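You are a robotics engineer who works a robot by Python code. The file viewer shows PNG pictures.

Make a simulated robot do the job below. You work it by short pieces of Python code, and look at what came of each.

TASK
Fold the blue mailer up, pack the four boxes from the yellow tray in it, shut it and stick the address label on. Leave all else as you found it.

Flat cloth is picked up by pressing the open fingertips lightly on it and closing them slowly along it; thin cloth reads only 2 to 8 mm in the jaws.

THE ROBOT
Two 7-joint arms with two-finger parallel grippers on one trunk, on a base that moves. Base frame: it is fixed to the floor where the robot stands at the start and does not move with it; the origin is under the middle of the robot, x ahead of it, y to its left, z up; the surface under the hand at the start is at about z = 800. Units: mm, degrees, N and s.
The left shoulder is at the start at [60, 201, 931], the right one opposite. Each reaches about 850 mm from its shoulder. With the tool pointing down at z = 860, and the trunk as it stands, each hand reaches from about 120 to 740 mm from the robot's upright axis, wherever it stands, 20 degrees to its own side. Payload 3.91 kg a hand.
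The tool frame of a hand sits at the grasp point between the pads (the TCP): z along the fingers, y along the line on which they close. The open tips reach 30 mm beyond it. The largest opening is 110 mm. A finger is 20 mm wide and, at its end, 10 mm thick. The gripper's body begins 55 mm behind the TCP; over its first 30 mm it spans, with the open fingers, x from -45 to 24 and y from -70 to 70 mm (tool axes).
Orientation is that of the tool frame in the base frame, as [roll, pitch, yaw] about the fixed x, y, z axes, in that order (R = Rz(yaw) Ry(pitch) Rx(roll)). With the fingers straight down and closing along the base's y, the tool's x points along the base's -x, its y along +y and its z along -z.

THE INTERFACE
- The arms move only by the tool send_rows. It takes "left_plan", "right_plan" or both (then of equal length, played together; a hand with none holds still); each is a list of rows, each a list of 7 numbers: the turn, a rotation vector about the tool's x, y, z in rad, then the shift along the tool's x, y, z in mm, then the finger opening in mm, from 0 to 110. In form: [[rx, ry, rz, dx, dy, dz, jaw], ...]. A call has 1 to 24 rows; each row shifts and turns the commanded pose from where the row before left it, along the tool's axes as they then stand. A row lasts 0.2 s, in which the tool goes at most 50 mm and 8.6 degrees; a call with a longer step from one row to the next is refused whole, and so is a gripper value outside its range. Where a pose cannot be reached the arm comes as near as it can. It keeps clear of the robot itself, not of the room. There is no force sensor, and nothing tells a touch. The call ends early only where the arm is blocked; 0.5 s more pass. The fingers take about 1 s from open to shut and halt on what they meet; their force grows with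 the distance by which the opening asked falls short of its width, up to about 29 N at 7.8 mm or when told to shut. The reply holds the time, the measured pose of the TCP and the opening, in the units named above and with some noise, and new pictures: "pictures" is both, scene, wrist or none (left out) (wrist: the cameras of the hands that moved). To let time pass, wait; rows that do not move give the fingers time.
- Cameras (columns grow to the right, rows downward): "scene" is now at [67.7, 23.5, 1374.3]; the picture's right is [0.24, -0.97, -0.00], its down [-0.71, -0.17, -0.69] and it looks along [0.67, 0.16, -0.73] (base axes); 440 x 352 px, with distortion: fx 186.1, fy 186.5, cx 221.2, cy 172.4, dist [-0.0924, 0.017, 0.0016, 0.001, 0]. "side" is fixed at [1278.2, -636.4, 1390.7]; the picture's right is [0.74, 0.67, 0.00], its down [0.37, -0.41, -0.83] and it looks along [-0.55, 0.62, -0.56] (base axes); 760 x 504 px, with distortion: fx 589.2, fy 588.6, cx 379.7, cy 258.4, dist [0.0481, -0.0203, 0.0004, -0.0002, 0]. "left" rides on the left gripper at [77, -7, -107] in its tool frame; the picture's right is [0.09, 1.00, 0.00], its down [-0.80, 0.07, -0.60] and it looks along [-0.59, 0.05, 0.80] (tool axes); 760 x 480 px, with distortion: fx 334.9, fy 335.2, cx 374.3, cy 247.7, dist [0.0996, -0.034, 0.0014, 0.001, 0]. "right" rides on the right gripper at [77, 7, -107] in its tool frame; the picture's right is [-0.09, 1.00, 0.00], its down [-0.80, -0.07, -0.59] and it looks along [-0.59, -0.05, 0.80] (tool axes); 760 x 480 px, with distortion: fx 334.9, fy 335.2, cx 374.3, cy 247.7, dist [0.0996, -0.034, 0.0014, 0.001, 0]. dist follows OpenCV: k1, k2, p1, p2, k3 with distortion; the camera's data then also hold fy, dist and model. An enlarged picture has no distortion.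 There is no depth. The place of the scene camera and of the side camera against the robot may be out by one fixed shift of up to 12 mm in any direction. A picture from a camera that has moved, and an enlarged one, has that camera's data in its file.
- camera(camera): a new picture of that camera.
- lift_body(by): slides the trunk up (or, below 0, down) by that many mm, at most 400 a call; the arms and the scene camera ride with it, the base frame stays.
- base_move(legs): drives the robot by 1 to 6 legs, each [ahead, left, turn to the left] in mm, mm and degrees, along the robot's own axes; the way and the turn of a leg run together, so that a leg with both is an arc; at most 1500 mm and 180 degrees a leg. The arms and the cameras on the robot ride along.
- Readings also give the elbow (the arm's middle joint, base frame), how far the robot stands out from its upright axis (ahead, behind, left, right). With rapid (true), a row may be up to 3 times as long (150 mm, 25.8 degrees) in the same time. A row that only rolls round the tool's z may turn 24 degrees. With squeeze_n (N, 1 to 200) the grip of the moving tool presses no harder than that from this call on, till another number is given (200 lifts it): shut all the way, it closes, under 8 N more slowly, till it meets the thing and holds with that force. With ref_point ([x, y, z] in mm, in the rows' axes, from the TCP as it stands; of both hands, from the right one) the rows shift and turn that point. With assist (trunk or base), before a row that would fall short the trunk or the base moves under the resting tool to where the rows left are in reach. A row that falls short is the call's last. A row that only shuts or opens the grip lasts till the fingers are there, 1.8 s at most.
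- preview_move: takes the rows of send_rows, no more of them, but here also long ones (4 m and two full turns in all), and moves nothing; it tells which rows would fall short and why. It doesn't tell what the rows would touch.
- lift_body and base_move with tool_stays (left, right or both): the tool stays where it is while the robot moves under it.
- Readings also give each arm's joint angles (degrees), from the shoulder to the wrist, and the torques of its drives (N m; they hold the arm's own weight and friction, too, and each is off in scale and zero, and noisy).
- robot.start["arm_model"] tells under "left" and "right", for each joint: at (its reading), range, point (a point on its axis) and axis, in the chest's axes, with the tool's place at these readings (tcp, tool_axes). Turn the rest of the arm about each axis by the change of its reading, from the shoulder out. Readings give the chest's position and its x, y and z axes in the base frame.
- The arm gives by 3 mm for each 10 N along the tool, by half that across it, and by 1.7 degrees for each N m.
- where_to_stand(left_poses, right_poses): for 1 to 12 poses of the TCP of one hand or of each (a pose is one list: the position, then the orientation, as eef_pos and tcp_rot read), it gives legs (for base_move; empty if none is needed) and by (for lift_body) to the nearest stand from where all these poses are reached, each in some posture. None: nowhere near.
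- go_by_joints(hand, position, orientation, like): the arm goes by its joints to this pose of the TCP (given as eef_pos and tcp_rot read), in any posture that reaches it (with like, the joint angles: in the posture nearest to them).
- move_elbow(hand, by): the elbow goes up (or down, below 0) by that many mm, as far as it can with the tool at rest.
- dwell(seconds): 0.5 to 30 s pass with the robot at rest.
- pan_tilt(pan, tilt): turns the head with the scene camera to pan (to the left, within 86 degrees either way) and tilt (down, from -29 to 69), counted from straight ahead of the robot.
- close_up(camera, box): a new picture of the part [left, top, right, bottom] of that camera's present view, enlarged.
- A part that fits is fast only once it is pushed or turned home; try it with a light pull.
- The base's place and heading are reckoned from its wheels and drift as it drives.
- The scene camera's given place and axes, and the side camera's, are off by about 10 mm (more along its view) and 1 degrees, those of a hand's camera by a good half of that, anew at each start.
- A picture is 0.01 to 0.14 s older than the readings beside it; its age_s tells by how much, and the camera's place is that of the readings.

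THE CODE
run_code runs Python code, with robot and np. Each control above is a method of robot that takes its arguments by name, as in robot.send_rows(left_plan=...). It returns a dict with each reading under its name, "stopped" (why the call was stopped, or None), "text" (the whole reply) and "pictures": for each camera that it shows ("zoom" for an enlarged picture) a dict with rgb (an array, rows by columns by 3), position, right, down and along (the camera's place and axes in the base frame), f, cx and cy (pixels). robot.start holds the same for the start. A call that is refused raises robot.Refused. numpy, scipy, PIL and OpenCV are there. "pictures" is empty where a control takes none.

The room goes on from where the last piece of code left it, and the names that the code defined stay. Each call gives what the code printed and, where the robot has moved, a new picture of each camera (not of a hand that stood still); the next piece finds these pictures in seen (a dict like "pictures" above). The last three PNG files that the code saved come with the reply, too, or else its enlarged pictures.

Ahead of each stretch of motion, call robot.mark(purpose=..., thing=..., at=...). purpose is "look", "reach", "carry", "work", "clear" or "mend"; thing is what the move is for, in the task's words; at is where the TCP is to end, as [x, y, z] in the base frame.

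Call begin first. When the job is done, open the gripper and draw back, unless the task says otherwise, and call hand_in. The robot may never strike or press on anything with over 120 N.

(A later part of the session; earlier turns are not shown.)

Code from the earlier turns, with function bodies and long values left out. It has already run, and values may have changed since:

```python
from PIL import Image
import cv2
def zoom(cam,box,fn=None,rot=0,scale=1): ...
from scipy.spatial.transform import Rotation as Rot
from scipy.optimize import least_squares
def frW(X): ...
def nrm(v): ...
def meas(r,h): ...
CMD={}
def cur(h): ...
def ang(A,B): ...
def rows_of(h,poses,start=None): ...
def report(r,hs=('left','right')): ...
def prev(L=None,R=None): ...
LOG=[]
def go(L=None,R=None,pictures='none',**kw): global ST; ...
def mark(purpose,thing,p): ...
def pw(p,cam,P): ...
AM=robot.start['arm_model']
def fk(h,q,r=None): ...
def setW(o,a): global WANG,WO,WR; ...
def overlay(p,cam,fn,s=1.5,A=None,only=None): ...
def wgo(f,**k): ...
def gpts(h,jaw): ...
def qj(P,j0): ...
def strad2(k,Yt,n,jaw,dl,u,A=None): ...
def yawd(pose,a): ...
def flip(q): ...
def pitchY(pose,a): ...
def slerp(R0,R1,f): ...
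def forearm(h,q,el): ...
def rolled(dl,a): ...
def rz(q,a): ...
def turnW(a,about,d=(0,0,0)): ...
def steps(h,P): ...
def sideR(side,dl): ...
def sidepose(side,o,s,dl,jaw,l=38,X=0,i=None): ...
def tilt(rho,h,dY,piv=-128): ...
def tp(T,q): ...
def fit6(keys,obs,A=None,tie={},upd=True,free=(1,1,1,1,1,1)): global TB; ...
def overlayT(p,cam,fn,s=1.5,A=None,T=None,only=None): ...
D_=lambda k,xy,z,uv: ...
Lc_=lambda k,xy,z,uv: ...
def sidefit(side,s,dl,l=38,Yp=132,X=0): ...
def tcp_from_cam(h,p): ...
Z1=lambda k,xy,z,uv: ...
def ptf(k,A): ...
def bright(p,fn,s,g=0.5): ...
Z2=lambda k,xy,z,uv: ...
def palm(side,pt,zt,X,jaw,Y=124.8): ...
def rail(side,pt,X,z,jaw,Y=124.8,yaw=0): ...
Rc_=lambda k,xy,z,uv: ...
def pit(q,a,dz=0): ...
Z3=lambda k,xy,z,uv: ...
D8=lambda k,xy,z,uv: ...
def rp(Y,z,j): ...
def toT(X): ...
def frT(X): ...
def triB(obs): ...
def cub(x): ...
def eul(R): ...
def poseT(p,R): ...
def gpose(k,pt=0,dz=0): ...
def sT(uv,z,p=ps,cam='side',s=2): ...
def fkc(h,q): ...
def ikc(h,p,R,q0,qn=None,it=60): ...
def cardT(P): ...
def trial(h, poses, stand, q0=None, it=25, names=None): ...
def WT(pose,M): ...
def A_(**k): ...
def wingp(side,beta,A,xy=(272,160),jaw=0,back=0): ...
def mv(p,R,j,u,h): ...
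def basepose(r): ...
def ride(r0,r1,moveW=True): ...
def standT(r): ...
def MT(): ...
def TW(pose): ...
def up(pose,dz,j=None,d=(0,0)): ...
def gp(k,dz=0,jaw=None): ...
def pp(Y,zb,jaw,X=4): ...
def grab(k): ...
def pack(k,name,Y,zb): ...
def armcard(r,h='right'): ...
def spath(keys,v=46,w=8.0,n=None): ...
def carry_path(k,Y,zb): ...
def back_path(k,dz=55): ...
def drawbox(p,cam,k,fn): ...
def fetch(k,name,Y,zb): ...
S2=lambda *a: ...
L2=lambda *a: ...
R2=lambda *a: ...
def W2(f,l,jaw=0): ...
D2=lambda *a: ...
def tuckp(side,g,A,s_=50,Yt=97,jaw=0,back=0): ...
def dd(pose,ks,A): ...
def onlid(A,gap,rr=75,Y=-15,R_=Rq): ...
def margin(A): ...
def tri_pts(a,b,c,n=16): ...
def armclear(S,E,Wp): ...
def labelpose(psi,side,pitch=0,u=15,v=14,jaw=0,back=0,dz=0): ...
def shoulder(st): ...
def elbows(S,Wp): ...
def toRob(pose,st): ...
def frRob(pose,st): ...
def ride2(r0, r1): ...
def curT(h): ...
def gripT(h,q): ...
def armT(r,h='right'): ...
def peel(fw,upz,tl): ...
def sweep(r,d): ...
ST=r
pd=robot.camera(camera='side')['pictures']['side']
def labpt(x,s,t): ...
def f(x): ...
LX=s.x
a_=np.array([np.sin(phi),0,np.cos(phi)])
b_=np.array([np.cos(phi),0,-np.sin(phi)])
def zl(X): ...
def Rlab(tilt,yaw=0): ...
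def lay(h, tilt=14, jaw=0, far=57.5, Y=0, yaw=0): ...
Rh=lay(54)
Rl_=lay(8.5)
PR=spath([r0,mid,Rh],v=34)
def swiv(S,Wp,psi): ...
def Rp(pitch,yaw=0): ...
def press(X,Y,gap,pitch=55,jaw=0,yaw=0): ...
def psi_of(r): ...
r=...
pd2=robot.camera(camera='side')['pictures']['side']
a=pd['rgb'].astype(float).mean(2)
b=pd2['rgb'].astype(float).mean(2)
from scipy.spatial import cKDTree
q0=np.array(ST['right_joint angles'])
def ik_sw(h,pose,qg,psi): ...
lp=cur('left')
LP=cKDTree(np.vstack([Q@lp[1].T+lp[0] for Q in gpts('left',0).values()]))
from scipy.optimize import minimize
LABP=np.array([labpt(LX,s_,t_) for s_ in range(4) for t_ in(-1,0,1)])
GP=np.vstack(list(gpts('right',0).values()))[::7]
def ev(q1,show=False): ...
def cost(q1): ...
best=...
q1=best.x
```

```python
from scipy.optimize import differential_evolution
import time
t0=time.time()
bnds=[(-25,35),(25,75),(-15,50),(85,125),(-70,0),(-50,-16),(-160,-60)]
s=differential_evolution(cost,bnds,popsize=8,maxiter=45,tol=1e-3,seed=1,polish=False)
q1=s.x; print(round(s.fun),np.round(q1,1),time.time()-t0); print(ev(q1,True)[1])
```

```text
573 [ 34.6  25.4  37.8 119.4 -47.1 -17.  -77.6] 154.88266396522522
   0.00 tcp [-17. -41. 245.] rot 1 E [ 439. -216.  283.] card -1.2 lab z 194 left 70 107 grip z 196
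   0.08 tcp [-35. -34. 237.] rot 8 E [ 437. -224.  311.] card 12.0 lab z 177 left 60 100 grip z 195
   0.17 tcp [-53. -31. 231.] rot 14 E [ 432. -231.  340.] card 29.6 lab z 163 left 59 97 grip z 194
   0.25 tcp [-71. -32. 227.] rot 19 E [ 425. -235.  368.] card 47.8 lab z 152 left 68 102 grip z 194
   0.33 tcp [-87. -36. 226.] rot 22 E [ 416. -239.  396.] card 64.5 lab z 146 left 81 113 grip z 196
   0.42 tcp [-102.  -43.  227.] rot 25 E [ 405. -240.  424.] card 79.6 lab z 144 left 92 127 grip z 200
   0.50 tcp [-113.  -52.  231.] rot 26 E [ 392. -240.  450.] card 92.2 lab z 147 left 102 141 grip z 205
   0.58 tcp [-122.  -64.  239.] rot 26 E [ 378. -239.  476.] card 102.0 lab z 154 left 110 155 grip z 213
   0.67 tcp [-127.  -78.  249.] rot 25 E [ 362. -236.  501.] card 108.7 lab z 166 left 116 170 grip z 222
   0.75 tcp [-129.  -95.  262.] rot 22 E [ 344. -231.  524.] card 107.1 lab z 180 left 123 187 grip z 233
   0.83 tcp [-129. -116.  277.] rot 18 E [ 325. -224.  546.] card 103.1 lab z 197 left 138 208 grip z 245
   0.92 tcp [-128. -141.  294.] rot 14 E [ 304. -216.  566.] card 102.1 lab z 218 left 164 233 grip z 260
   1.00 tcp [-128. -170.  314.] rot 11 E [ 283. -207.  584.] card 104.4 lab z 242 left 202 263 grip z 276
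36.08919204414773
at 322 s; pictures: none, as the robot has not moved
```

```python
def resid(q1):
    o,psi=ev(q1); p=lambda x:np.atleast_1d(np.maximum(x,0))
    L=np.linalg.norm(np.diff(o[:,:3],axis=0),axis=1).sum()+np.linalg.norm(o[-1,:3]-Rh[0])
    return np.r_[np.sqrt(L+2*o[:,3].max()+2*o[-1,3])*2,p(138-o[:,5]),p(55-o[:,6]),p(70-o[:,7]),3*p(o[0,4]+np.linspace(0,70,13)-o[:,4]),3*p(psi-40),p(min(o[0,2],o[-1,2])-35-o[:,2])]
lo,hi=np.array(bnds,float).T; hi[5]=-18
s=least_squares(resid,np.clip(q1,lo+.1,hi-.1),bounds=(lo,hi),diff_step=1e-3,max_nfev=60)
q2=s.x; print(np.round(q2,1)); print(ev(q2,True)[1])
pts,ax,t2,Q2=fk('right',q2); print(np.round(t2,1),np.round(Q2@a_,2).tolist(),np.round(Q2@b_,2).tolist())
```

```text
[ 25.5  39.7  35.2 107.6 -70.  -18.  -66.4]
   0.00 tcp [-17. -41. 245.] rot 1 E [ 439. -216.  283.] card -1.2 lab z 194 left 70 107 grip z 196
   0.08 tcp [-31. -29. 234.] rot 8 E [ 440. -219.  306.] card 7.7 lab z 175 left 56 94 grip z 191
   0.17 tcp [-44. -21. 225.] rot 13 E [ 439. -221.  329.] card 20.2 lab z 159 left 52 86 grip z 187
   0.25 tcp [-57. -17. 219.] rot 18 E [ 437. -222.  351.] card 34.1 lab z 147 left 55 84 grip z 184
   0.33 tcp [-69. -16. 215.] rot 22 E [ 434. -222.  374.] card 48.2 lab z 139 left 63 88 grip z 183
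   0.42 tcp [-78. -18. 214.] rot 24 E [ 429. -222.  397.] card 61.6 lab z 136 left 72 95 grip z 184
   0.50 tcp [-86. -23. 217.] rot 26 E [ 423. -221.  419.] card 73.9 lab z 137 left 79 102 grip z 187
   0.58 tcp [-91. -30. 222.] rot 27 E [ 415. -219.  441.] card 84.9 lab z 143 left 80 110 grip z 192
   0.67 tcp [-92. -39. 231.] rot 26 E [ 407. -217.  462.] card 94.1 lab z 153 left 79 118 grip z 200
   0.75 tcp [-92. -51. 242.] rot 24 E [ 397. -214.  482.] card 101.8 lab z 167 left 78 129 grip z 209
   0.83 tcp [-88. -66. 257.] rot 22 E [ 385. -210.  501.] card 107.5 lab z 185 left 82 142 grip z 221
   0.92 tcp [-83. -84. 275.] rot 18 E [ 372. -206.  520.] card 111.4 lab z 206 left 90 159 grip z 235
   1.00 tcp [ -77. -105.  295.] rot 13 E [ 359. -202.  538.] card 109.1 lab z 231 left 112 180 grip z 252
41.8216265646954
[ -77.  -104.5  294.9] [0.92, 0.2, -0.35] [0.2, -0.98, -0.03]
at 322 s; pictures: none, as the robot has not moved
```

```python
lo[4]=-50; hi[5]=-22
s=least_squares(resid,np.clip(q2,lo+.1,hi-.1),bounds=(lo,hi),diff_step=1e-3,max_nfev=60)
q2=s.x; print(np.round(q2,1)); print(ev(q2,True)[1])
pts,ax,t2,Q2=fk('right',q2); print(np.round(t2,1),np.round(Q2@a_,2).tolist(),np.round(Q2@b_,2).tolist())
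print([ (round(l[0]),) for l in LOG[-3:]])
```

```text
[ 28.5  38.6  36.2 112.3 -50.  -22.  -87.7]
   0.00 tcp [-17. -41. 245.] rot 1 E [ 439. -216.  283.] card -1.2 lab z 194 left 70 107 grip z 196
   0.08 tcp [-34. -27. 233.] rot 9 E [ 439. -220.  306.] card 8.1 lab z 172 left 54 93 grip z 190
   0.17 tcp [-51. -18. 223.] rot 15 E [ 438. -223.  329.] card 21.1 lab z 156 left 51 84 grip z 186
   0.25 tcp [-68. -13. 217.] rot 20 E [ 435. -226.  352.] card 34.8 lab z 144 left 59 85 grip z 183
   0.33 tcp [-83. -12. 214.] rot 24 E [ 430. -227.  375.] card 48.6 lab z 137 left 71 92 grip z 182
   0.42 tcp [-95. -14. 214.] rot 27 E [ 425. -228.  397.] card 61.5 lab z 136 left 79 101 grip z 183
   0.50 tcp [-104.  -18.  218.] rot 28 E [ 418. -228.  419.] card 73.1 lab z 140 left 84 109 grip z 187
   0.58 tcp [-109.  -26.  225.] rot 28 E [ 409. -227.  441.] card 83.0 lab z 148 left 85 117 grip z 192
   0.67 tcp [-110.  -37.  234.] rot 27 E [ 400. -225.  462.] card 91.1 lab z 160 left 82 125 grip z 200
   0.75 tcp [-107.  -51.  246.] rot 24 E [ 389. -222.  483.] card 97.2 lab z 174 left 78 137 grip z 209
   0.83 tcp [-102.  -70.  260.] rot 20 E [ 377. -219.  502.] card 101.0 lab z 191 left 81 152 grip z 220
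   0.92 tcp [-94. -94. 276.] rot 14 E [ 364. -215.  521.] card 101.6 lab z 212 left 102 172 grip z 233
   1.00 tcp [ -86. -122.  293.] rot 8 E [ 349. -211.  539.] card 94.8 lab z 235 left 139 200 grip z 248
41.78983798092233
[ -86.5 -122.4  293.1] [0.95, 0.12, -0.3] [0.12, -0.99, -0.01]
[(314,), (317,), (322,)]
at 322 s; pictures: none, as the robot has not moved
```

```python
mark('mend','address label: lift the elbow clear of the card',t2)
r=robot.go_by_joints(hand='right',position=[float(a) for a in frW(t2)],orientation=[float(a) for a in Rot.from_matrix(WR@Q2).as_euler('xyz',degrees=True)],like=[float(a) for a in q2])
ST=r; CMD['right']=(frW(t2),WR@Q2,0.); print(r['stopped']); report(r); print(psi_of(r),armT(r))
```

```text
Traceback (most recent call last):
  File "code228", line 2, in <module>
    r=robot.go_by_joints(hand='right',position=[float(a) for a in frW(t2)],orientation=[float(a) for a in Rot.from_matrix(WR@Q2).as_euler('xyz',degrees=True)],like=[float(a) for a in q2])
Refused: it found no way there; nothing moved
at 322 s; pictures: scene, side
```

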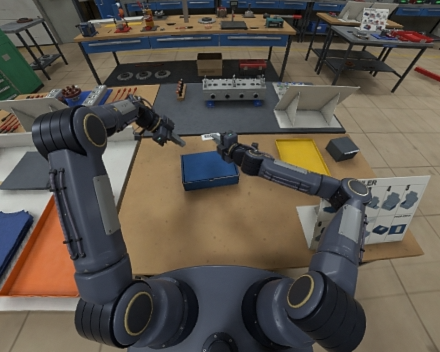

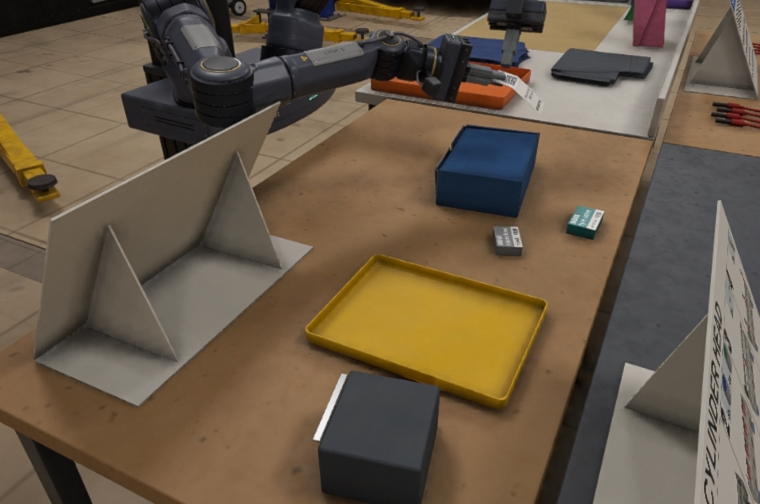

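```python
S,E,Wp=armT(ST); print([round(armclear(S+[0,0,d],E+[0,0,d],Wp+[0,0,d]),1) for d in range(0,101,10)])
mark('mend','address label: lift the elbow clear of the card',cur('right')[0]+[0,0,70])
r0_=ST; r=robot.lift_body(by=70); ST=r; print(r['stopped'])
dz=np.array(r['chest position'])-np.array(r0_['chest position']); print(dz)
for h in('left','right'): CMD[h]=(CMD[h][0]+[0,0,dz[2]],CMD[h][1],CMD[h][2])
report(r); print(psi_of(r),armT(r))
```

```text
[np.float64(-1.2), np.float64(3.9), np.float64(10.3), np.float64(17.6), np.float64(25.5), np.float64(33.9), np.float64(42.7), np.float64(51.6), np.float64(60.8), np.float64(70.1), np.float64(79.5)]
None
[ 1.1 -0.7 20.3]
left tcp [ -4.2 113.5 271.1] err [ 1.  -0.7  0.8] rot err [0.1 0.  0. ] jaw 0.0 q [  -4   47  -18   66 -147  -68   75] tau [ -6.6 -17.2   0.9  -5.2   0.6  -0.1   0.1]
right tcp [-16.5 -41.7 263.1] err [0.3 0.  0.5] rot err [-0.2 -0.1  0.1] jaw 0.3 q [  35   85   73  101 -162   33  -16] tau [ -5.7 -13.7   7.8   0.9  -0.5  -0.3   0.2]
t 323.2 chest z 1145.7 stopped None
(94, 12) (array([165.3, -25.2, 345.9]), array([ 440.7, -217.4,  307.8]), array([566.1,  68.2, 310.9]))
at 323 s; pictures: scene, right, left, side
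```

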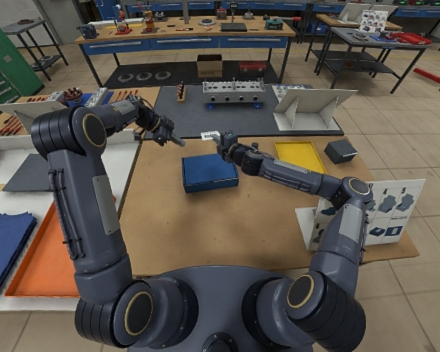

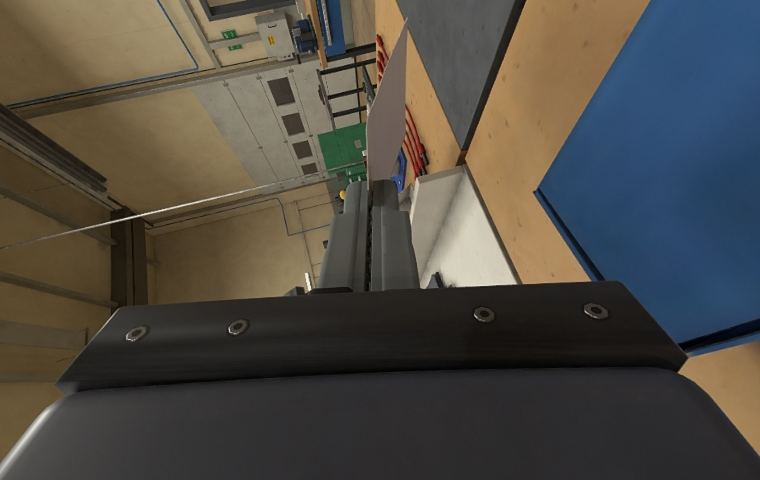

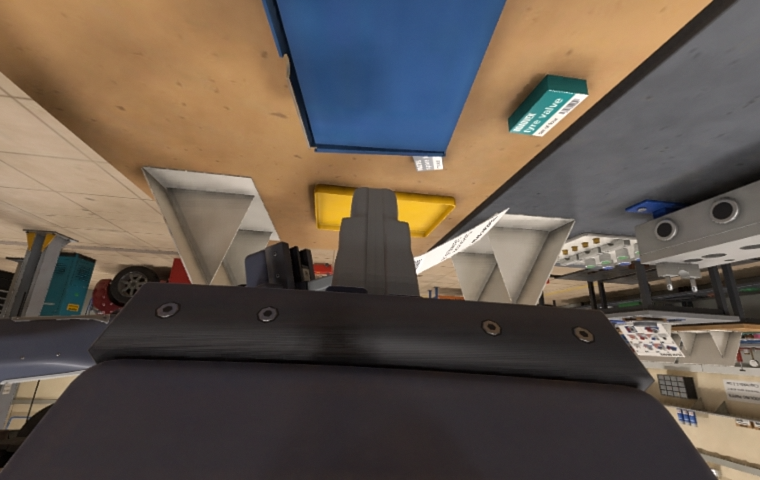

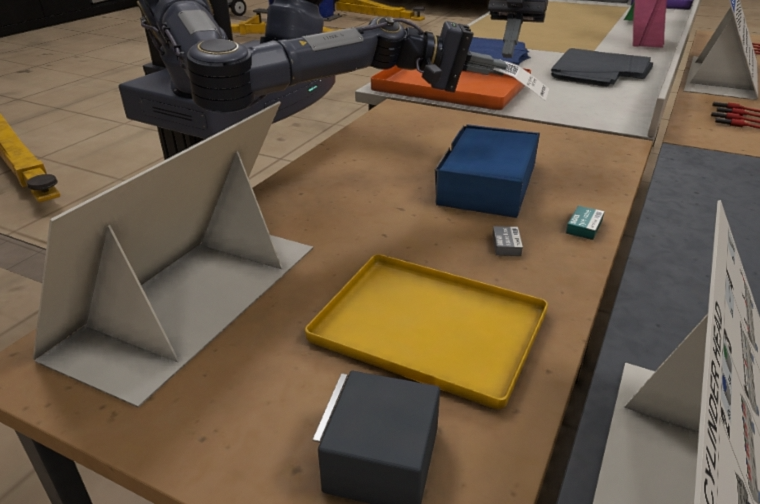

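```python
print(r['text'][:600])
q0=np.array(ST['right_joint angles']); lp=cur('left'); LP=cKDTree(np.vstack([Q@lp[1].T+lp[0] for Q in gpts('left',0).values()]))
ev(q2,True)
def gbj(q):
    global ST,r
    pts,ax,t,Q=fk('right',q)
    mark('mend','address label: lift the elbow clear of the card',t)
    try:
        r=robot.go_by_joints(hand='right',position=[float(a) for a in frW(t)],orientation=[float(a) for a in Rot.from_matrix(WR@Q).as_euler('xyz',degrees=True)],like=[float(a) for a in q])
    except robot.Refused as e:
        print('refused',e); return False
    ST=r; CMD['right']=(frW(t),WR@Q,0.); print(r['stopped']); report(r); print(psi_of(r),armT(r)); return True
gbj(q2)
```

```text
time: 323.2
left_eef_pos: [628.5, 481.1, 1071.0]
left_tcp_rot: [178.7, 37.5, 107.8]
left_gripper_width: 0.0
left_joint angles: [-3.8, 47.2, -17.7, 66.4, -146.8, -68.5, 74.7]
left_joint torques: [-6.61, -17.23, 0.9, -5.17, 0.6, -0.14, 0.07]
left_elbow: [311.1, 517.2, 1368.2]
right_eef_pos: [674.4, 332.3, 1063.0]
right_tcp_rot: [-102.9, 5.2, -43.6]
right_gripper_width: 0.3
right_joint angles: [34.8, 84.9, 72.9, 101.2, -161.7, 33.4, -16.2]
right_joint torques: [-5.67, -13.74, 7.84, 0.94, -0.49, -0.31, 0.16]
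right_elbow: [474.9, -119.5, 1106.8]
right hand out of reach, approached as far as the arm
   0.00 tcp [-17. -42. 265.] rot 1 E [ 441. -217.  308.] card 12.2 lab z 214 left 72 108 grip z 217
   0.08 tcp [-33. -29. 253.] rot 9 E [ 440. -221.  330.] card 25.4 lab z 192 left 56 95 grip z 211
   0.17 tcp [-51. -21. 244.] rot 15 E [ 438. -224.  353.] card 39.9 lab z 175 left 54 86 grip z 206
   0.25 tcp [-67. -16. 237.] rot 20 E [ 435. -227.  376.] card 54.4 lab z 163 left 60 87 grip z 203
   0.33 tcp [-82. -15. 234.] rot 24 E [ 431. -228.  398.] card 67.9 lab z 157 left 72 94 grip z 203
   0.42 tcp [-94. -16. 234.] rot 27 E [ 425. -228.  420.] card 80.3 lab z 156 left 80 102 grip z 204
   0.50 tcp [-103.  -21.  238.] rot 28 E [ 418. -228.  442.] card 91.3 lab z 160 left 85 110 grip z 208
   0.58 tcp [-108.  -28.  245.] rot 28 E [ 409. -227.  463.] card 100.4 lab z 168 left 85 118 grip z 213
   0.67 tcp [-109.  -39.  255.] rot 27 E [ 400. -225.  484.] card 107.7 lab z 180 left 82 127 grip z 221
   0.75 tcp [-106.  -53.  266.] rot 24 E [ 389. -223.  504.] card 112.9 lab z 195 left 79 138 grip z 230
   0.83 tcp [-101.  -72.  280.] rot 20 E [ 377. -220.  523.] card 116.0 lab z 212 left 83 153 grip z 241
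   0.92 tcp [-93. -95. 296.] rot 14 E [ 364. -216.  542.] card 111.9 lab z 232 left 103 173 grip z 254
   1.00 tcp [ -86. -124.  313.] rot 8 E [ 350. -211.  559.] card 106.8 lab z 255 left 140 201 grip z 268
refused it found no way there; nothing moved
at 323 s; pictures: scene, side
```

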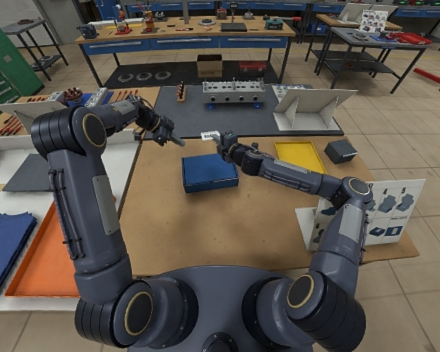

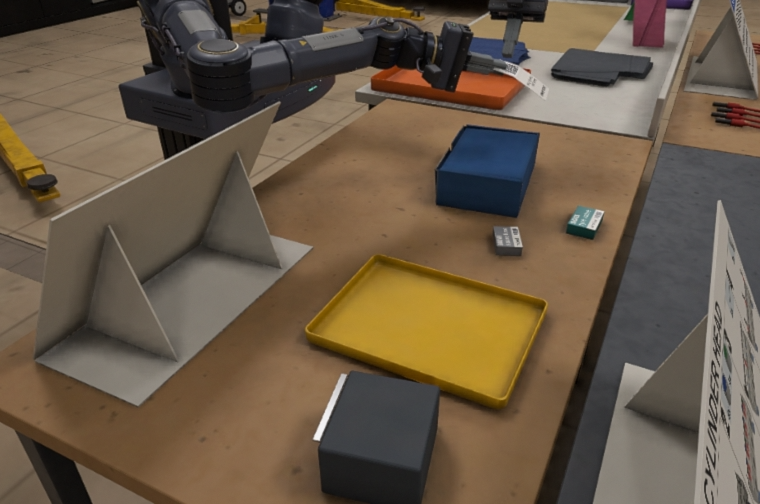

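```python
print(ST['text'][560:])
pv=robot.preview_move(right_plan=[[0,0,0,0,0,0,0]]); print({k:v for k,v in pv.items() if k!='pictures'})
try:
    r=robot.go_by_joints(hand='right',position=[float(a) for a in CMD['right'][0]],orientation=[float(a) for a in Rot.from_matrix(CMD['right'][1]).as_euler('xyz',degrees=True)],like=[float(a) for a in ST['right_joint angles']])
    ST=r; report(r); print(psi_of(r))
except robot.Refused as e: print('refused',e)
```

```text
t of reach, approached as far as the arm can: row 1
trunk travel left (down, up): [-590.0, 0.0]
robot x, y, heading: [66.2, 198.2, 11.8]
stands out: [663.0, 287.0, 352.0, 458.0]
chest position: [68.6, 195.0, 1145.7]
chest axes: [[0.9792, 0.2027, -0.0028], [-0.2027, 0.9792, 0.0], [0.0028, 0.0006, 1.0]]
head pan, tilt: [0.0, 52.1]
{'stopped': None, 'text': 'every row is in reach', 'every row is in reach': ''}
left tcp [ -3.9 114.5 272. ] err [1.4 0.2 1.7] rot err [0.1 0.  0. ] jaw 0.0 q [  -4   47  -18   67 -147  -68   75] tau [ -6.  -16.5   1.2  -5.5   0.6  -0.1   0. ]
right tcp [-17.2 -42.1 262.9] err [-0.4 -0.3  0.3] rot err [-0.3 -0.1  0.1] jaw 0.3 q [  35   85   73  102 -162   33  -16] tau [ -5.2 -12.6   7.6   0.9  -0.7  -0.5   0.1]
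t 323.8 chest z 1145.7 stopped None
(95, 12)
at 324 s; pictures: scene, side
```

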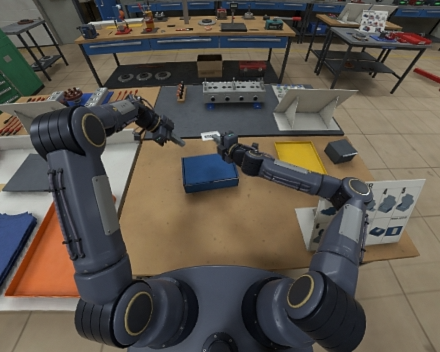

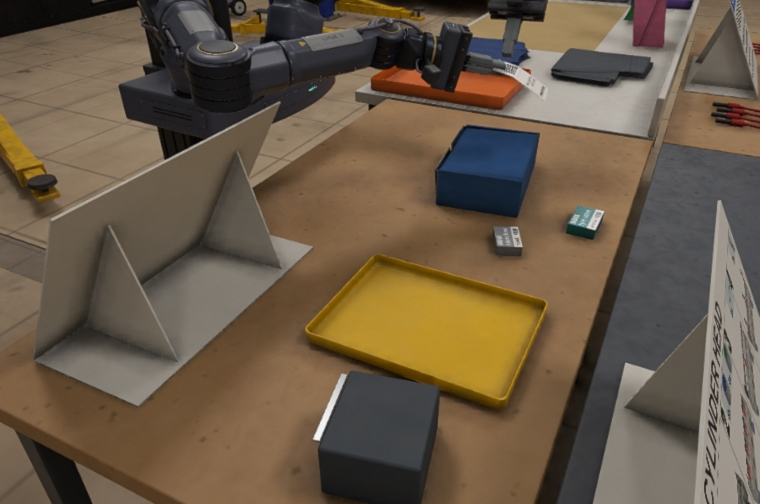

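```python
q0=np.array(ST['right_joint angles'])
for u in (0.82,0.4,0.25):
    q=q0+(q2-q0)*u; print(u,np.round(q))
    if gbj(q): break
```

```text
0.82 [ 30.  47.  43. 110. -70. -12. -75.]
refused it found no way there; nothing moved
0.4 [  32.   67.   58.  106. -117.   11.  -45.]
None
left tcp [ -3.9 114.5 272.1] err [1.4 0.2 1.8] rot err [0.1 0.  0. ] jaw 0.0 q [  -4   47  -18   67 -147  -68   74] tau [ -6.2 -16.9   1.   -5.3   0.6  -0.1   0. ]
right tcp [-93.9 -17.  232.2] err [-0.6 -1.  -0.8] rot err [-0.1  0.3 -0. ] jaw 0.3 q [  33   66   58  106 -117   11  -45] tau [ -5.3 -13.1   6.8  -1.3  -0.   -0.8   0.2]
t 325.5 chest z 1145.2 stopped None
(71, 78) (array([164.6, -25.1, 345.4]), array([ 424.1, -229.7,  416.1]), array([549.6,  40.4, 323.3]))
at 326 s; pictures: scene, right, side
```

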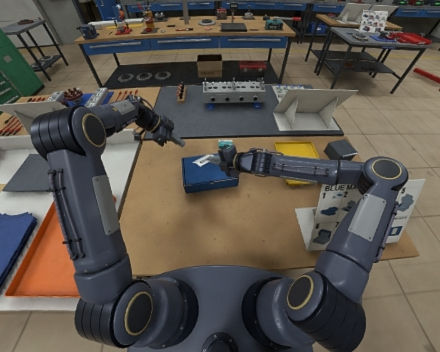

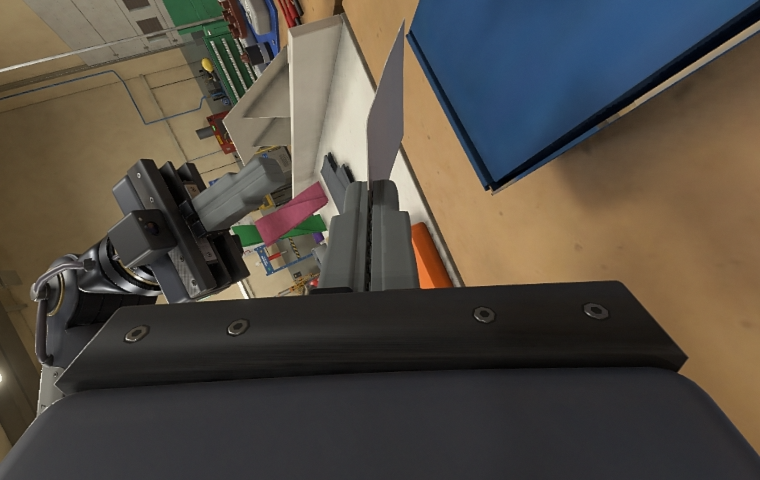

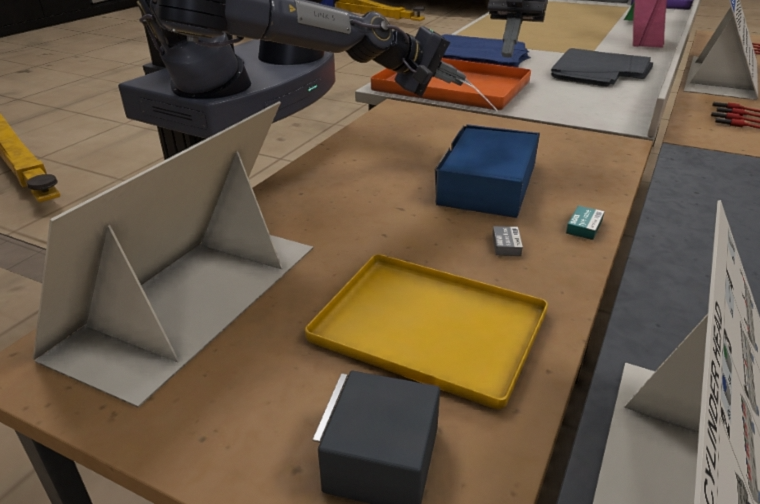

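```python
q0=np.array(ST['right_joint angles'])
def dev(q1):
    R0=fk('right',q0)[3]; R1=fk('right',q1)[3]
    return max(ang(fk('right',q0+(q1-q0)*u)[3],slerp(R0,R1,u)) for u in np.linspace(0,1,7))
for P,tl,yw,psi in [((-75,-60,235),14,0,35),((-75,-60,235),22,0,35),((-80,-45,230),24,5,35),((-80,-45,230),24,5,42),((-85,-70,250),20,4,40),((-75,-35,215),28,5,35)]:
    q=ik_sw('right',(np.array(P,float),Rlab(tl,yw),0),[10,50,25,108,-35,-30,-90],psi)
    o,ps=ev(q); print(P,tl,yw,psi,np.round(q),'dev %.1f'%dev(q),'labz %.0f left %.0f %.0f card %.0f'%(o[:,5].min(),o[:,6].min(),o[:,7].min(),o[:,4].min()),'len %.0f'%np.linalg.norm(np.diff(o[:,:3],axis=0),axis=1).sum(),'zmin %.0f'%o[:,2].min())
print(np.round(q2),dev(q2))
```

```text
(-75, -60, 235) 14 0 35 [   8.   52.   18.  113.  -23.  -47. -110.] dev 21.1 labz 147 left 57 94 card 78 len 182 zmin 224
(-75, -60, 235) 22 0 35 [   7.   49.   20.  113.  -17.  -36. -109.] dev 18.3 labz 142 left 69 98 card 78 len 163 zmin 222
(-80, -45, 230) 24 5 35 [   7.   49.   20.  111.  -24.  -31. -104.] dev 16.0 labz 136 left 77 101 card 78 len 143 zmin 217
(-80, -45, 230) 24 5 42 [  13.   52.   28.  111.  -18.  -29. -116.] dev 15.4 labz 148 left 67 96 card 78 len 132 zmin 226
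(-85, -70, 250) 20 4 40 [  16.   48.   27.  114.  -25.  -32. -110.] dev 15.6 labz 150 left 67 104 card 78 len 141 zmin 228
(-75, -35, 215) 28 5 35 [   5.   51.   19.  109.  -21.  -27. -105.] dev 15.3 labz 126 left 82 99 card 78 len 140 zmin 210
[ 29.  39.  36. 112. -50. -22. -88.] 9.03103426525221
at 326 s; pictures: none, as the robot has not moved
```

```python
cands=[ik_sw('right',(np.array(P,float),Rlab(tl,yw),0),[10,50,25,108,-35,-30,-90],psi) for P,tl,yw,psi in [((-75,-60,235),22,0,35),((-80,-45,230),24,5,42),((-88,-45,238),27,8,38),((-92,-55,250),26,10,40)]]+[q2]
for q in cands:
    o,ps=ev(q); print(np.round(q),'dev %.1f'%dev(q),'labz %.0f left %.0f %.0f'%(o[:,5].min(),o[:,6].min(),o[:,7].min()))
    if o[:,5].min()>130 and o[:,6].min()>50 and gbj(q): break
```

```text
[   7.   49.   20.  113.  -17.  -36. -109.] dev 18.3 labz 142 left 69 98
refused it found no way there; nothing moved
[  13.   52.   28.  111.  -18.  -29. -116.] dev 15.4 labz 148 left 67 96
refused it found no way there; nothing moved
[  11.   48.   25.  111.  -26.  -23. -104.] dev 13.1 labz 140 left 81 104
refused it found no way there; nothing moved
[  15.   46.   28.  112.  -33.  -21. -100.] dev 11.3 labz 145 left 81 104
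refused it found no way there; nothing moved
[ 29.  39.  36. 112. -50. -22. -88.] dev 9.0 labz 154 left 80 104
refused it found no way there; nothing moved
at 326 s; pictures: scene, side
```

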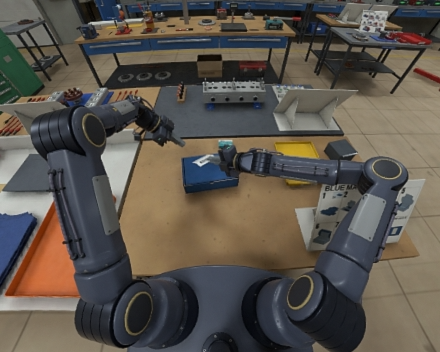

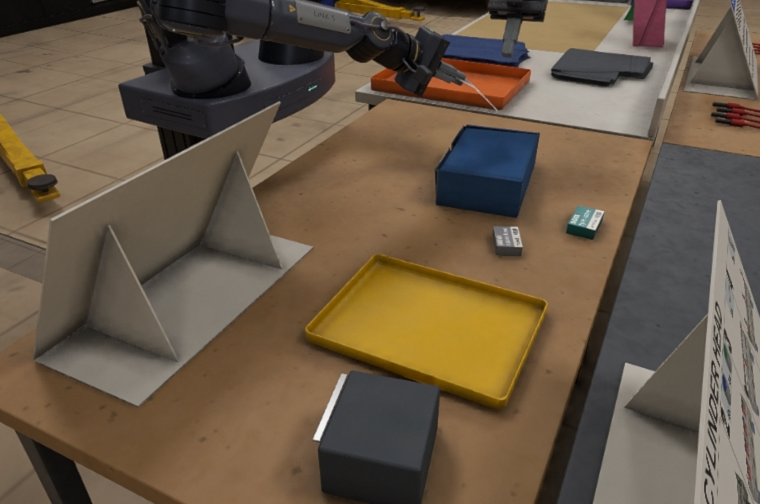

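```python
qa=np.array([34.8,84.9,72.9,101.2,-161.7,33.4,-16.2]); R0=fk('right',qa)[3]; R1=fk('right',q0)[3]
print('accepted dev',max(ang(fk('right',qa+(q0-qa)*u)[3],slerp(R0,R1,u)) for u in np.linspace(0,1,7)))
pn,Rn=fk('right',q0)[2:]; print(np.round(pn),np.round(Rn@a_,2).tolist(),np.round(Rn@b_,2).tolist())
C2=[]
for q5,q6 in [(-50,-14),(-55,-8),(-70,-8),(-60,-3),(-80,-3),(-50,4),(-70,5)]:
    def f(x):
        q=np.r_[x[:4],q5,q6,x[4]]; pts,ax,t,Q=fk('right',q)
        return np.r_[(t-[-90,-30,235])*0.5,Rot.from_matrix(Q@Rlab(14).T).as_rotvec(degrees=True)*0.5,Rot.from_matrix(Q@Rn.T).as_rotvec(degrees=True)*0.7,(x[2]-30)*0.25]
    s=least_squares(f,[20,52,35,108,-90]); q=np.r_[s.x[:4],q5,q6,s.x[4]]; o,ps=ev(q); C2.append(q)
    Q=fk('right',q)[3]
    print(np.round(q),'psi %.0f dev %.1f turn %.0f'%(ps,dev(q),ang(Q,Rn)),'labz %.0f left %.0f %.0f'%(o[:,5].min(),o[:,6].min(),o[:,7].min()),np.round(o[-1,:3]),np.round(Q@a_,2).tolist(),np.round(Q@b_,2).tolist())
```

```text
accepted dev 3.695102826248528
[-95. -17. 233.] [0.83, 0.33, -0.45] [0.4, -0.92, 0.07]
[ 19.  53.  35. 107. -50. -14. -96.] psi 47 dev 7.3 turn 5 labz 143 left 81 104 [-89. -31. 236.] [0.86, 0.28, -0.42] [0.33, -0.94, 0.05]
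[ 23.  54.  40. 106. -55.  -8. -94.] psi 52 dev 5.2 turn 3 labz 145 left 82 104 [-88. -31. 236.] [0.84, 0.31, -0.45] [0.36, -0.93, 0.04]
[ 23.  54.  39. 105. -70.  -8. -79.] psi 51 dev 4.1 turn 2 labz 144 left 82 104 [-88. -32. 236.] [0.83, 0.32, -0.45] [0.38, -0.92, 0.04]
[ 26.  56.  45. 105. -60.  -3. -91.] psi 56 dev 3.6 turn 2 labz 146 left 82 104 [-88. -32. 236.] [0.82, 0.32, -0.46] [0.38, -0.92, 0.04]
[ 26.  56.  44. 104. -80.  -3. -71.] psi 56 dev 2.4 turn 2 labz 147 left 82 104 [-88. -32. 236.] [0.82, 0.33, -0.47] [0.39, -0.92, 0.04]
[  29.   60.   51.  103.  -50.    4. -105.] psi 62 dev 2.4 turn 3 labz 146 left 82 104 [-87. -32. 236.] [0.8, 0.35, -0.49] [0.42, -0.91, 0.03]
[ 30.  61.  52. 103. -70.   5. -85.] psi 64 dev 1.4 turn 3 labz 149 left 82 104 [-87. -32. 236.] [0.8, 0.34, -0.49] [0.41, -0.91, 0.04]
at 326 s; pictures: none, as the robot has not moved
```

```python
for q in [C2[0],C2[1],C2[2],C2[3],C2[5]]:
    print(np.round(q))
    if gbj(q): break
```

```text
[ 19.  53.  35. 107. -50. -14. -96.]
refused it found no way there; nothing moved
[ 23.  54.  40. 106. -55.  -8. -94.]
refused it found no way there; nothing moved
[ 23.  54.  39. 105. -70.  -8. -79.]
None
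left tcp [ -3.9 114.5 272. ] err [1.4 0.2 1.7] rot err [0.1 0.  0. ] jaw 0.0 q [  -4   47  -18   67 -147  -68   75] tau [ -6.  -16.7   1.1  -5.3   0.6  -0.1   0. ]
right tcp [-88.8 -32.9 235.3] err [-0.7 -1.2 -0.6] rot err [-0.   0.1  0. ] jaw 0.3 q [ 22  54  38 105 -72  -8 -77] tau [ -4.5 -13.1   6.   -2.6  -0.1  -1.    0.2]
t 327.2 chest z 1146.2 stopped None
(50, 117) (array([164. , -25.1, 346.4]), array([ 414.7, -192.1,  499.6]), array([555.5,  25.1, 325.6]))
at 327 s; pictures: scene, right, side
```

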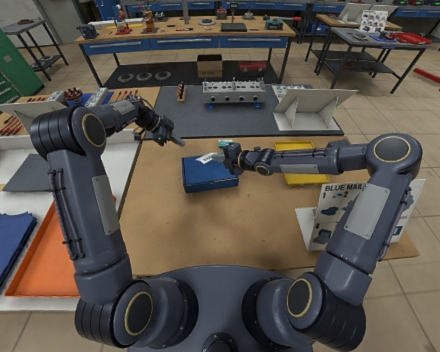

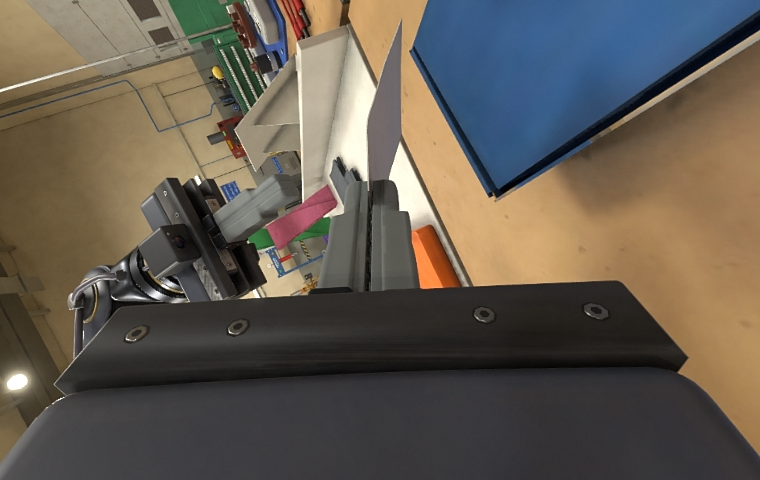

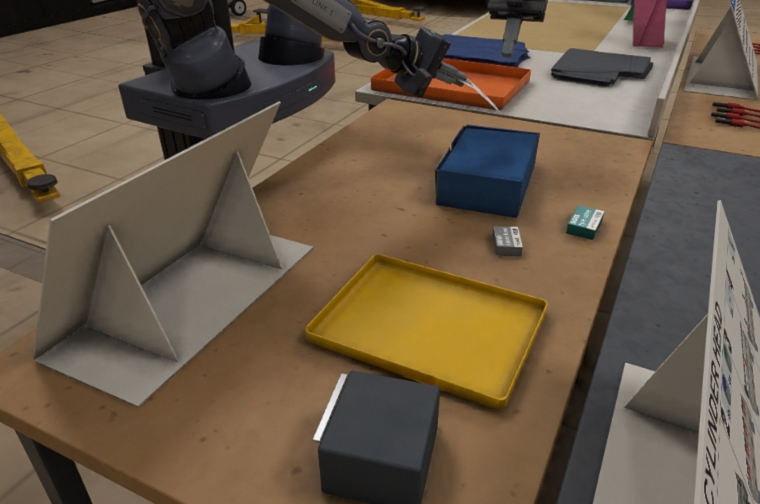

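```python
mark('mend','address label: lift the elbow clear of the card',cur('right')[0])
r=robot.move_elbow(hand='right',by=75); ST=r; print(r['stopped']); report(r); print(psi_of(r),armT(r))
r0=cur('right'); l0=cur('left')
mid=((r0[0]+Rh[0])/2+[0,0,8],slerp(r0[1],Rh[1],0.6),0)
PR=spath([r0,mid,Rh],v=24,w=5.5); print(len(PR),steps('right',PR))
q=np.array(r['right_joint angles'])
for P in PR+[Rl_]:
    q=ik_sw('right',P,q,psi_of(r)[0]); print(np.round(q),round((LABP@P[1].T+P[0])[:,2].min()))
prev(R=PR+[lay(30),Rl_])
```

```text
None
left tcp [ -3.6 114.5 272. ] err [1.6 0.2 1.7] rot err [0.1 0.  0. ] jaw 0.0 q [  -4   47  -18   66 -147  -68   75] tau [ -6.1 -16.6   1.1  -5.4   0.6  -0.1   0. ]
right tcp [-88.9 -32.4 235.6] err [-0.8 -0.7 -0.3] rot err [-0.   0.1  0. ] jaw 0.3 q [ -1  46   7 105 -75 -28 -58] tau [ -4.4 -12.7   3.8  -3.9   0.2  -0.8   0.1]
t 328.6 chest z 1145.9 stopped None
(25, 145) (array([164. , -25. , 346.2]), array([ 407. , -103.1,  567.7]), array([555.5,  25.5, 325.4]))
7 (np.float64(5.0), np.float64(21.1))
[ -1.  47.   7. 106. -67. -29. -65.] 157
[ -2.  50.   6. 107. -54. -33. -77.] 151
[ -3.  53.   6. 107. -42. -38. -88.] 143
[ -4.  57.   5. 107. -34. -44. -95.] 132
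[ -4.  61.   4. 106. -28. -50. -98.] 118
[  -5.   66.    4.  104.  -25.  -55. -101.] 102
[  -6.   69.    3.  102.  -23.  -57. -101.] 93
[  -4.   76.    2.  100.  -25.  -62. -102.] 47
preview 9 every row is in reach
at 329 s; pictures: scene, side
```

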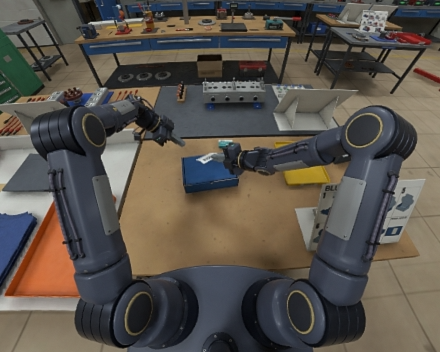

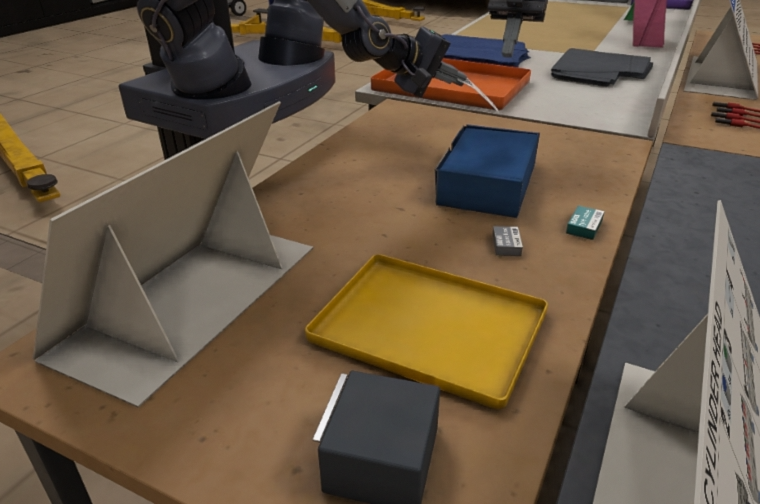

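```python
Rh=lay(62)
mid=((r0[0]+Rh[0])/2+[6,2,8],slerp(r0[1],Rh[1],0.7),0)
PR=spath([r0,mid,Rh],n=8)
Lh=press(38,50,70)
PL=spath([l0,((l0[0]+Lh[0])/2+[8,8,8],slerp(l0[1],Lh[1],0.6),0),Lh],n=len(PR))
for a,b in zip(PL,PR):
    T_=cKDTree(np.vstack([Q@a[1].T+a[0] for Q in gpts('left',0).values()])); print(round(T_.query(LABP@b[1].T+b[0])[0].min()),round(T_.query(GP@b[1].T+b[0])[0].min()),end=' | ')
print(steps('left',PL),steps('right',PR))
mark('carry','address label',Rh[0])
r=go(L=PL,R=PR); print(psi_of(r),armT(r))
```

```text
77 109 | 67 106 | 56 102 | 46 97 | 36 90 | 29 82 | 28 73 | 29 69 | (np.float64(0.8), np.float64(17.7)) (np.float64(4.0), np.float64(23.0))
left tcp [ 38.9  60.2 177.8] err [1.8 0.7 0.8] rot err [ 0.1  0.1 -0. ] jaw 0.0 q [  -7   64  -22   56 -140  -61   76] tau [ -6.9 -18.8   0.6  -5.3   0.6  -0.1   0. ]
right tcp [-53.2 -21.5 153.7] err [ 0.8 -0.2  1.7] rot err [-0.1  0.3 -0.1] jaw 0.3 q [-10  67  -2 104 -22 -58 -97] tau [ -5.6 -15.    2.8  -2.9  -0.2  -1.    0.2]
t 331.3 chest z 1146.6 stopped None
(19, 160) (array([164.2, -24.8, 346.9]), array([470.2, -18.6, 490.4]), array([522.2,  85.5, 201. ]))
at 331 s; pictures: scene, right, left, side
```

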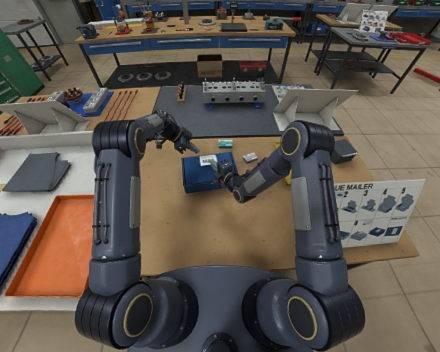

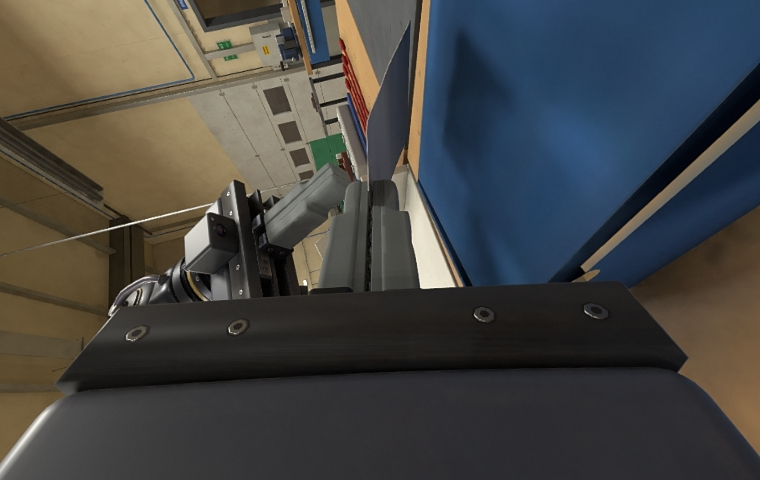

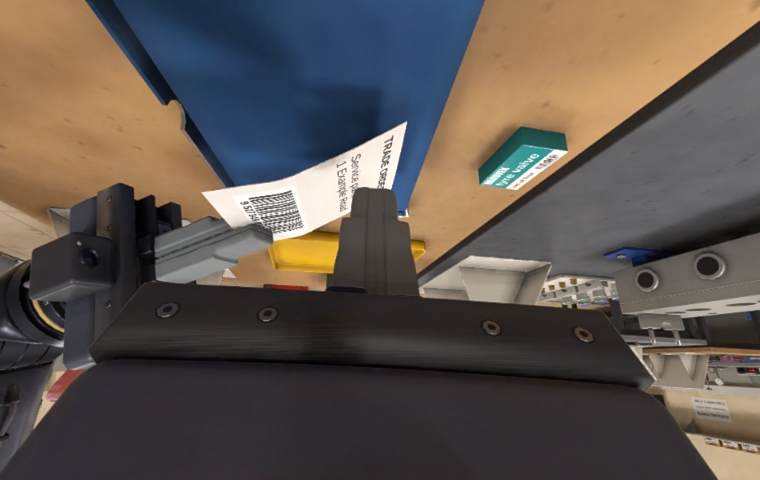

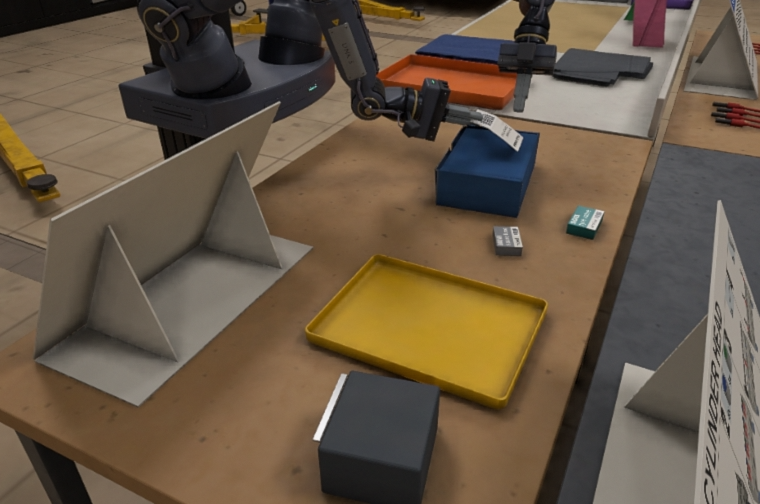

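```python
pb=zoom('scene',[170,135,255,203]); pl=robot.camera(camera='left')['pictures']['left']; pa=zoom('side',[415,90,575,225])
pm,Rm,_=meas(ST,'right')
def ov2(p,cam,fn,s,P3,only=('lid','F','sL','sR')):
    overlay(p,cam,fn,s,only=list(only)); im=np.array(Image.open(fn))
    for P in P3:
        uv=(pw(p,cam,P)+0.5)*s-0.5
        cv2.polylines(im,[np.round(uv*8).astype(np.int32)],True,(255,0,0),1,cv2.LINE_AA,3)
    Image.fromarray(im).save(fn)
LO=np.array([pm+Rm@labpt(LX,u,-1) for u in range(4)]+[pm+Rm@labpt(LX,u,1) for u in range(3,-1,-1)]); print(np.round(LO,1))
ov2(pb,'scene','a.png',2.5,[LO]); ov2(pl,'left','b.png',2,[LO]); ov2(pa,'side','c.png',2,[LO])
```

```text
[[-43.3  37.3 151. ]
 [ -5.4  37.2 141.2]
 [ 26.3  37.1 122.1]
 [ 57.3  37.  101.8]
 [ 57.1 -38.  101.9]
 [ 26.2 -37.9 122.2]
 [ -5.6 -37.8 141.3]
 [-43.4 -37.7 151.1]]
at 331 s; pictures: a.png, b.png, c.png
```

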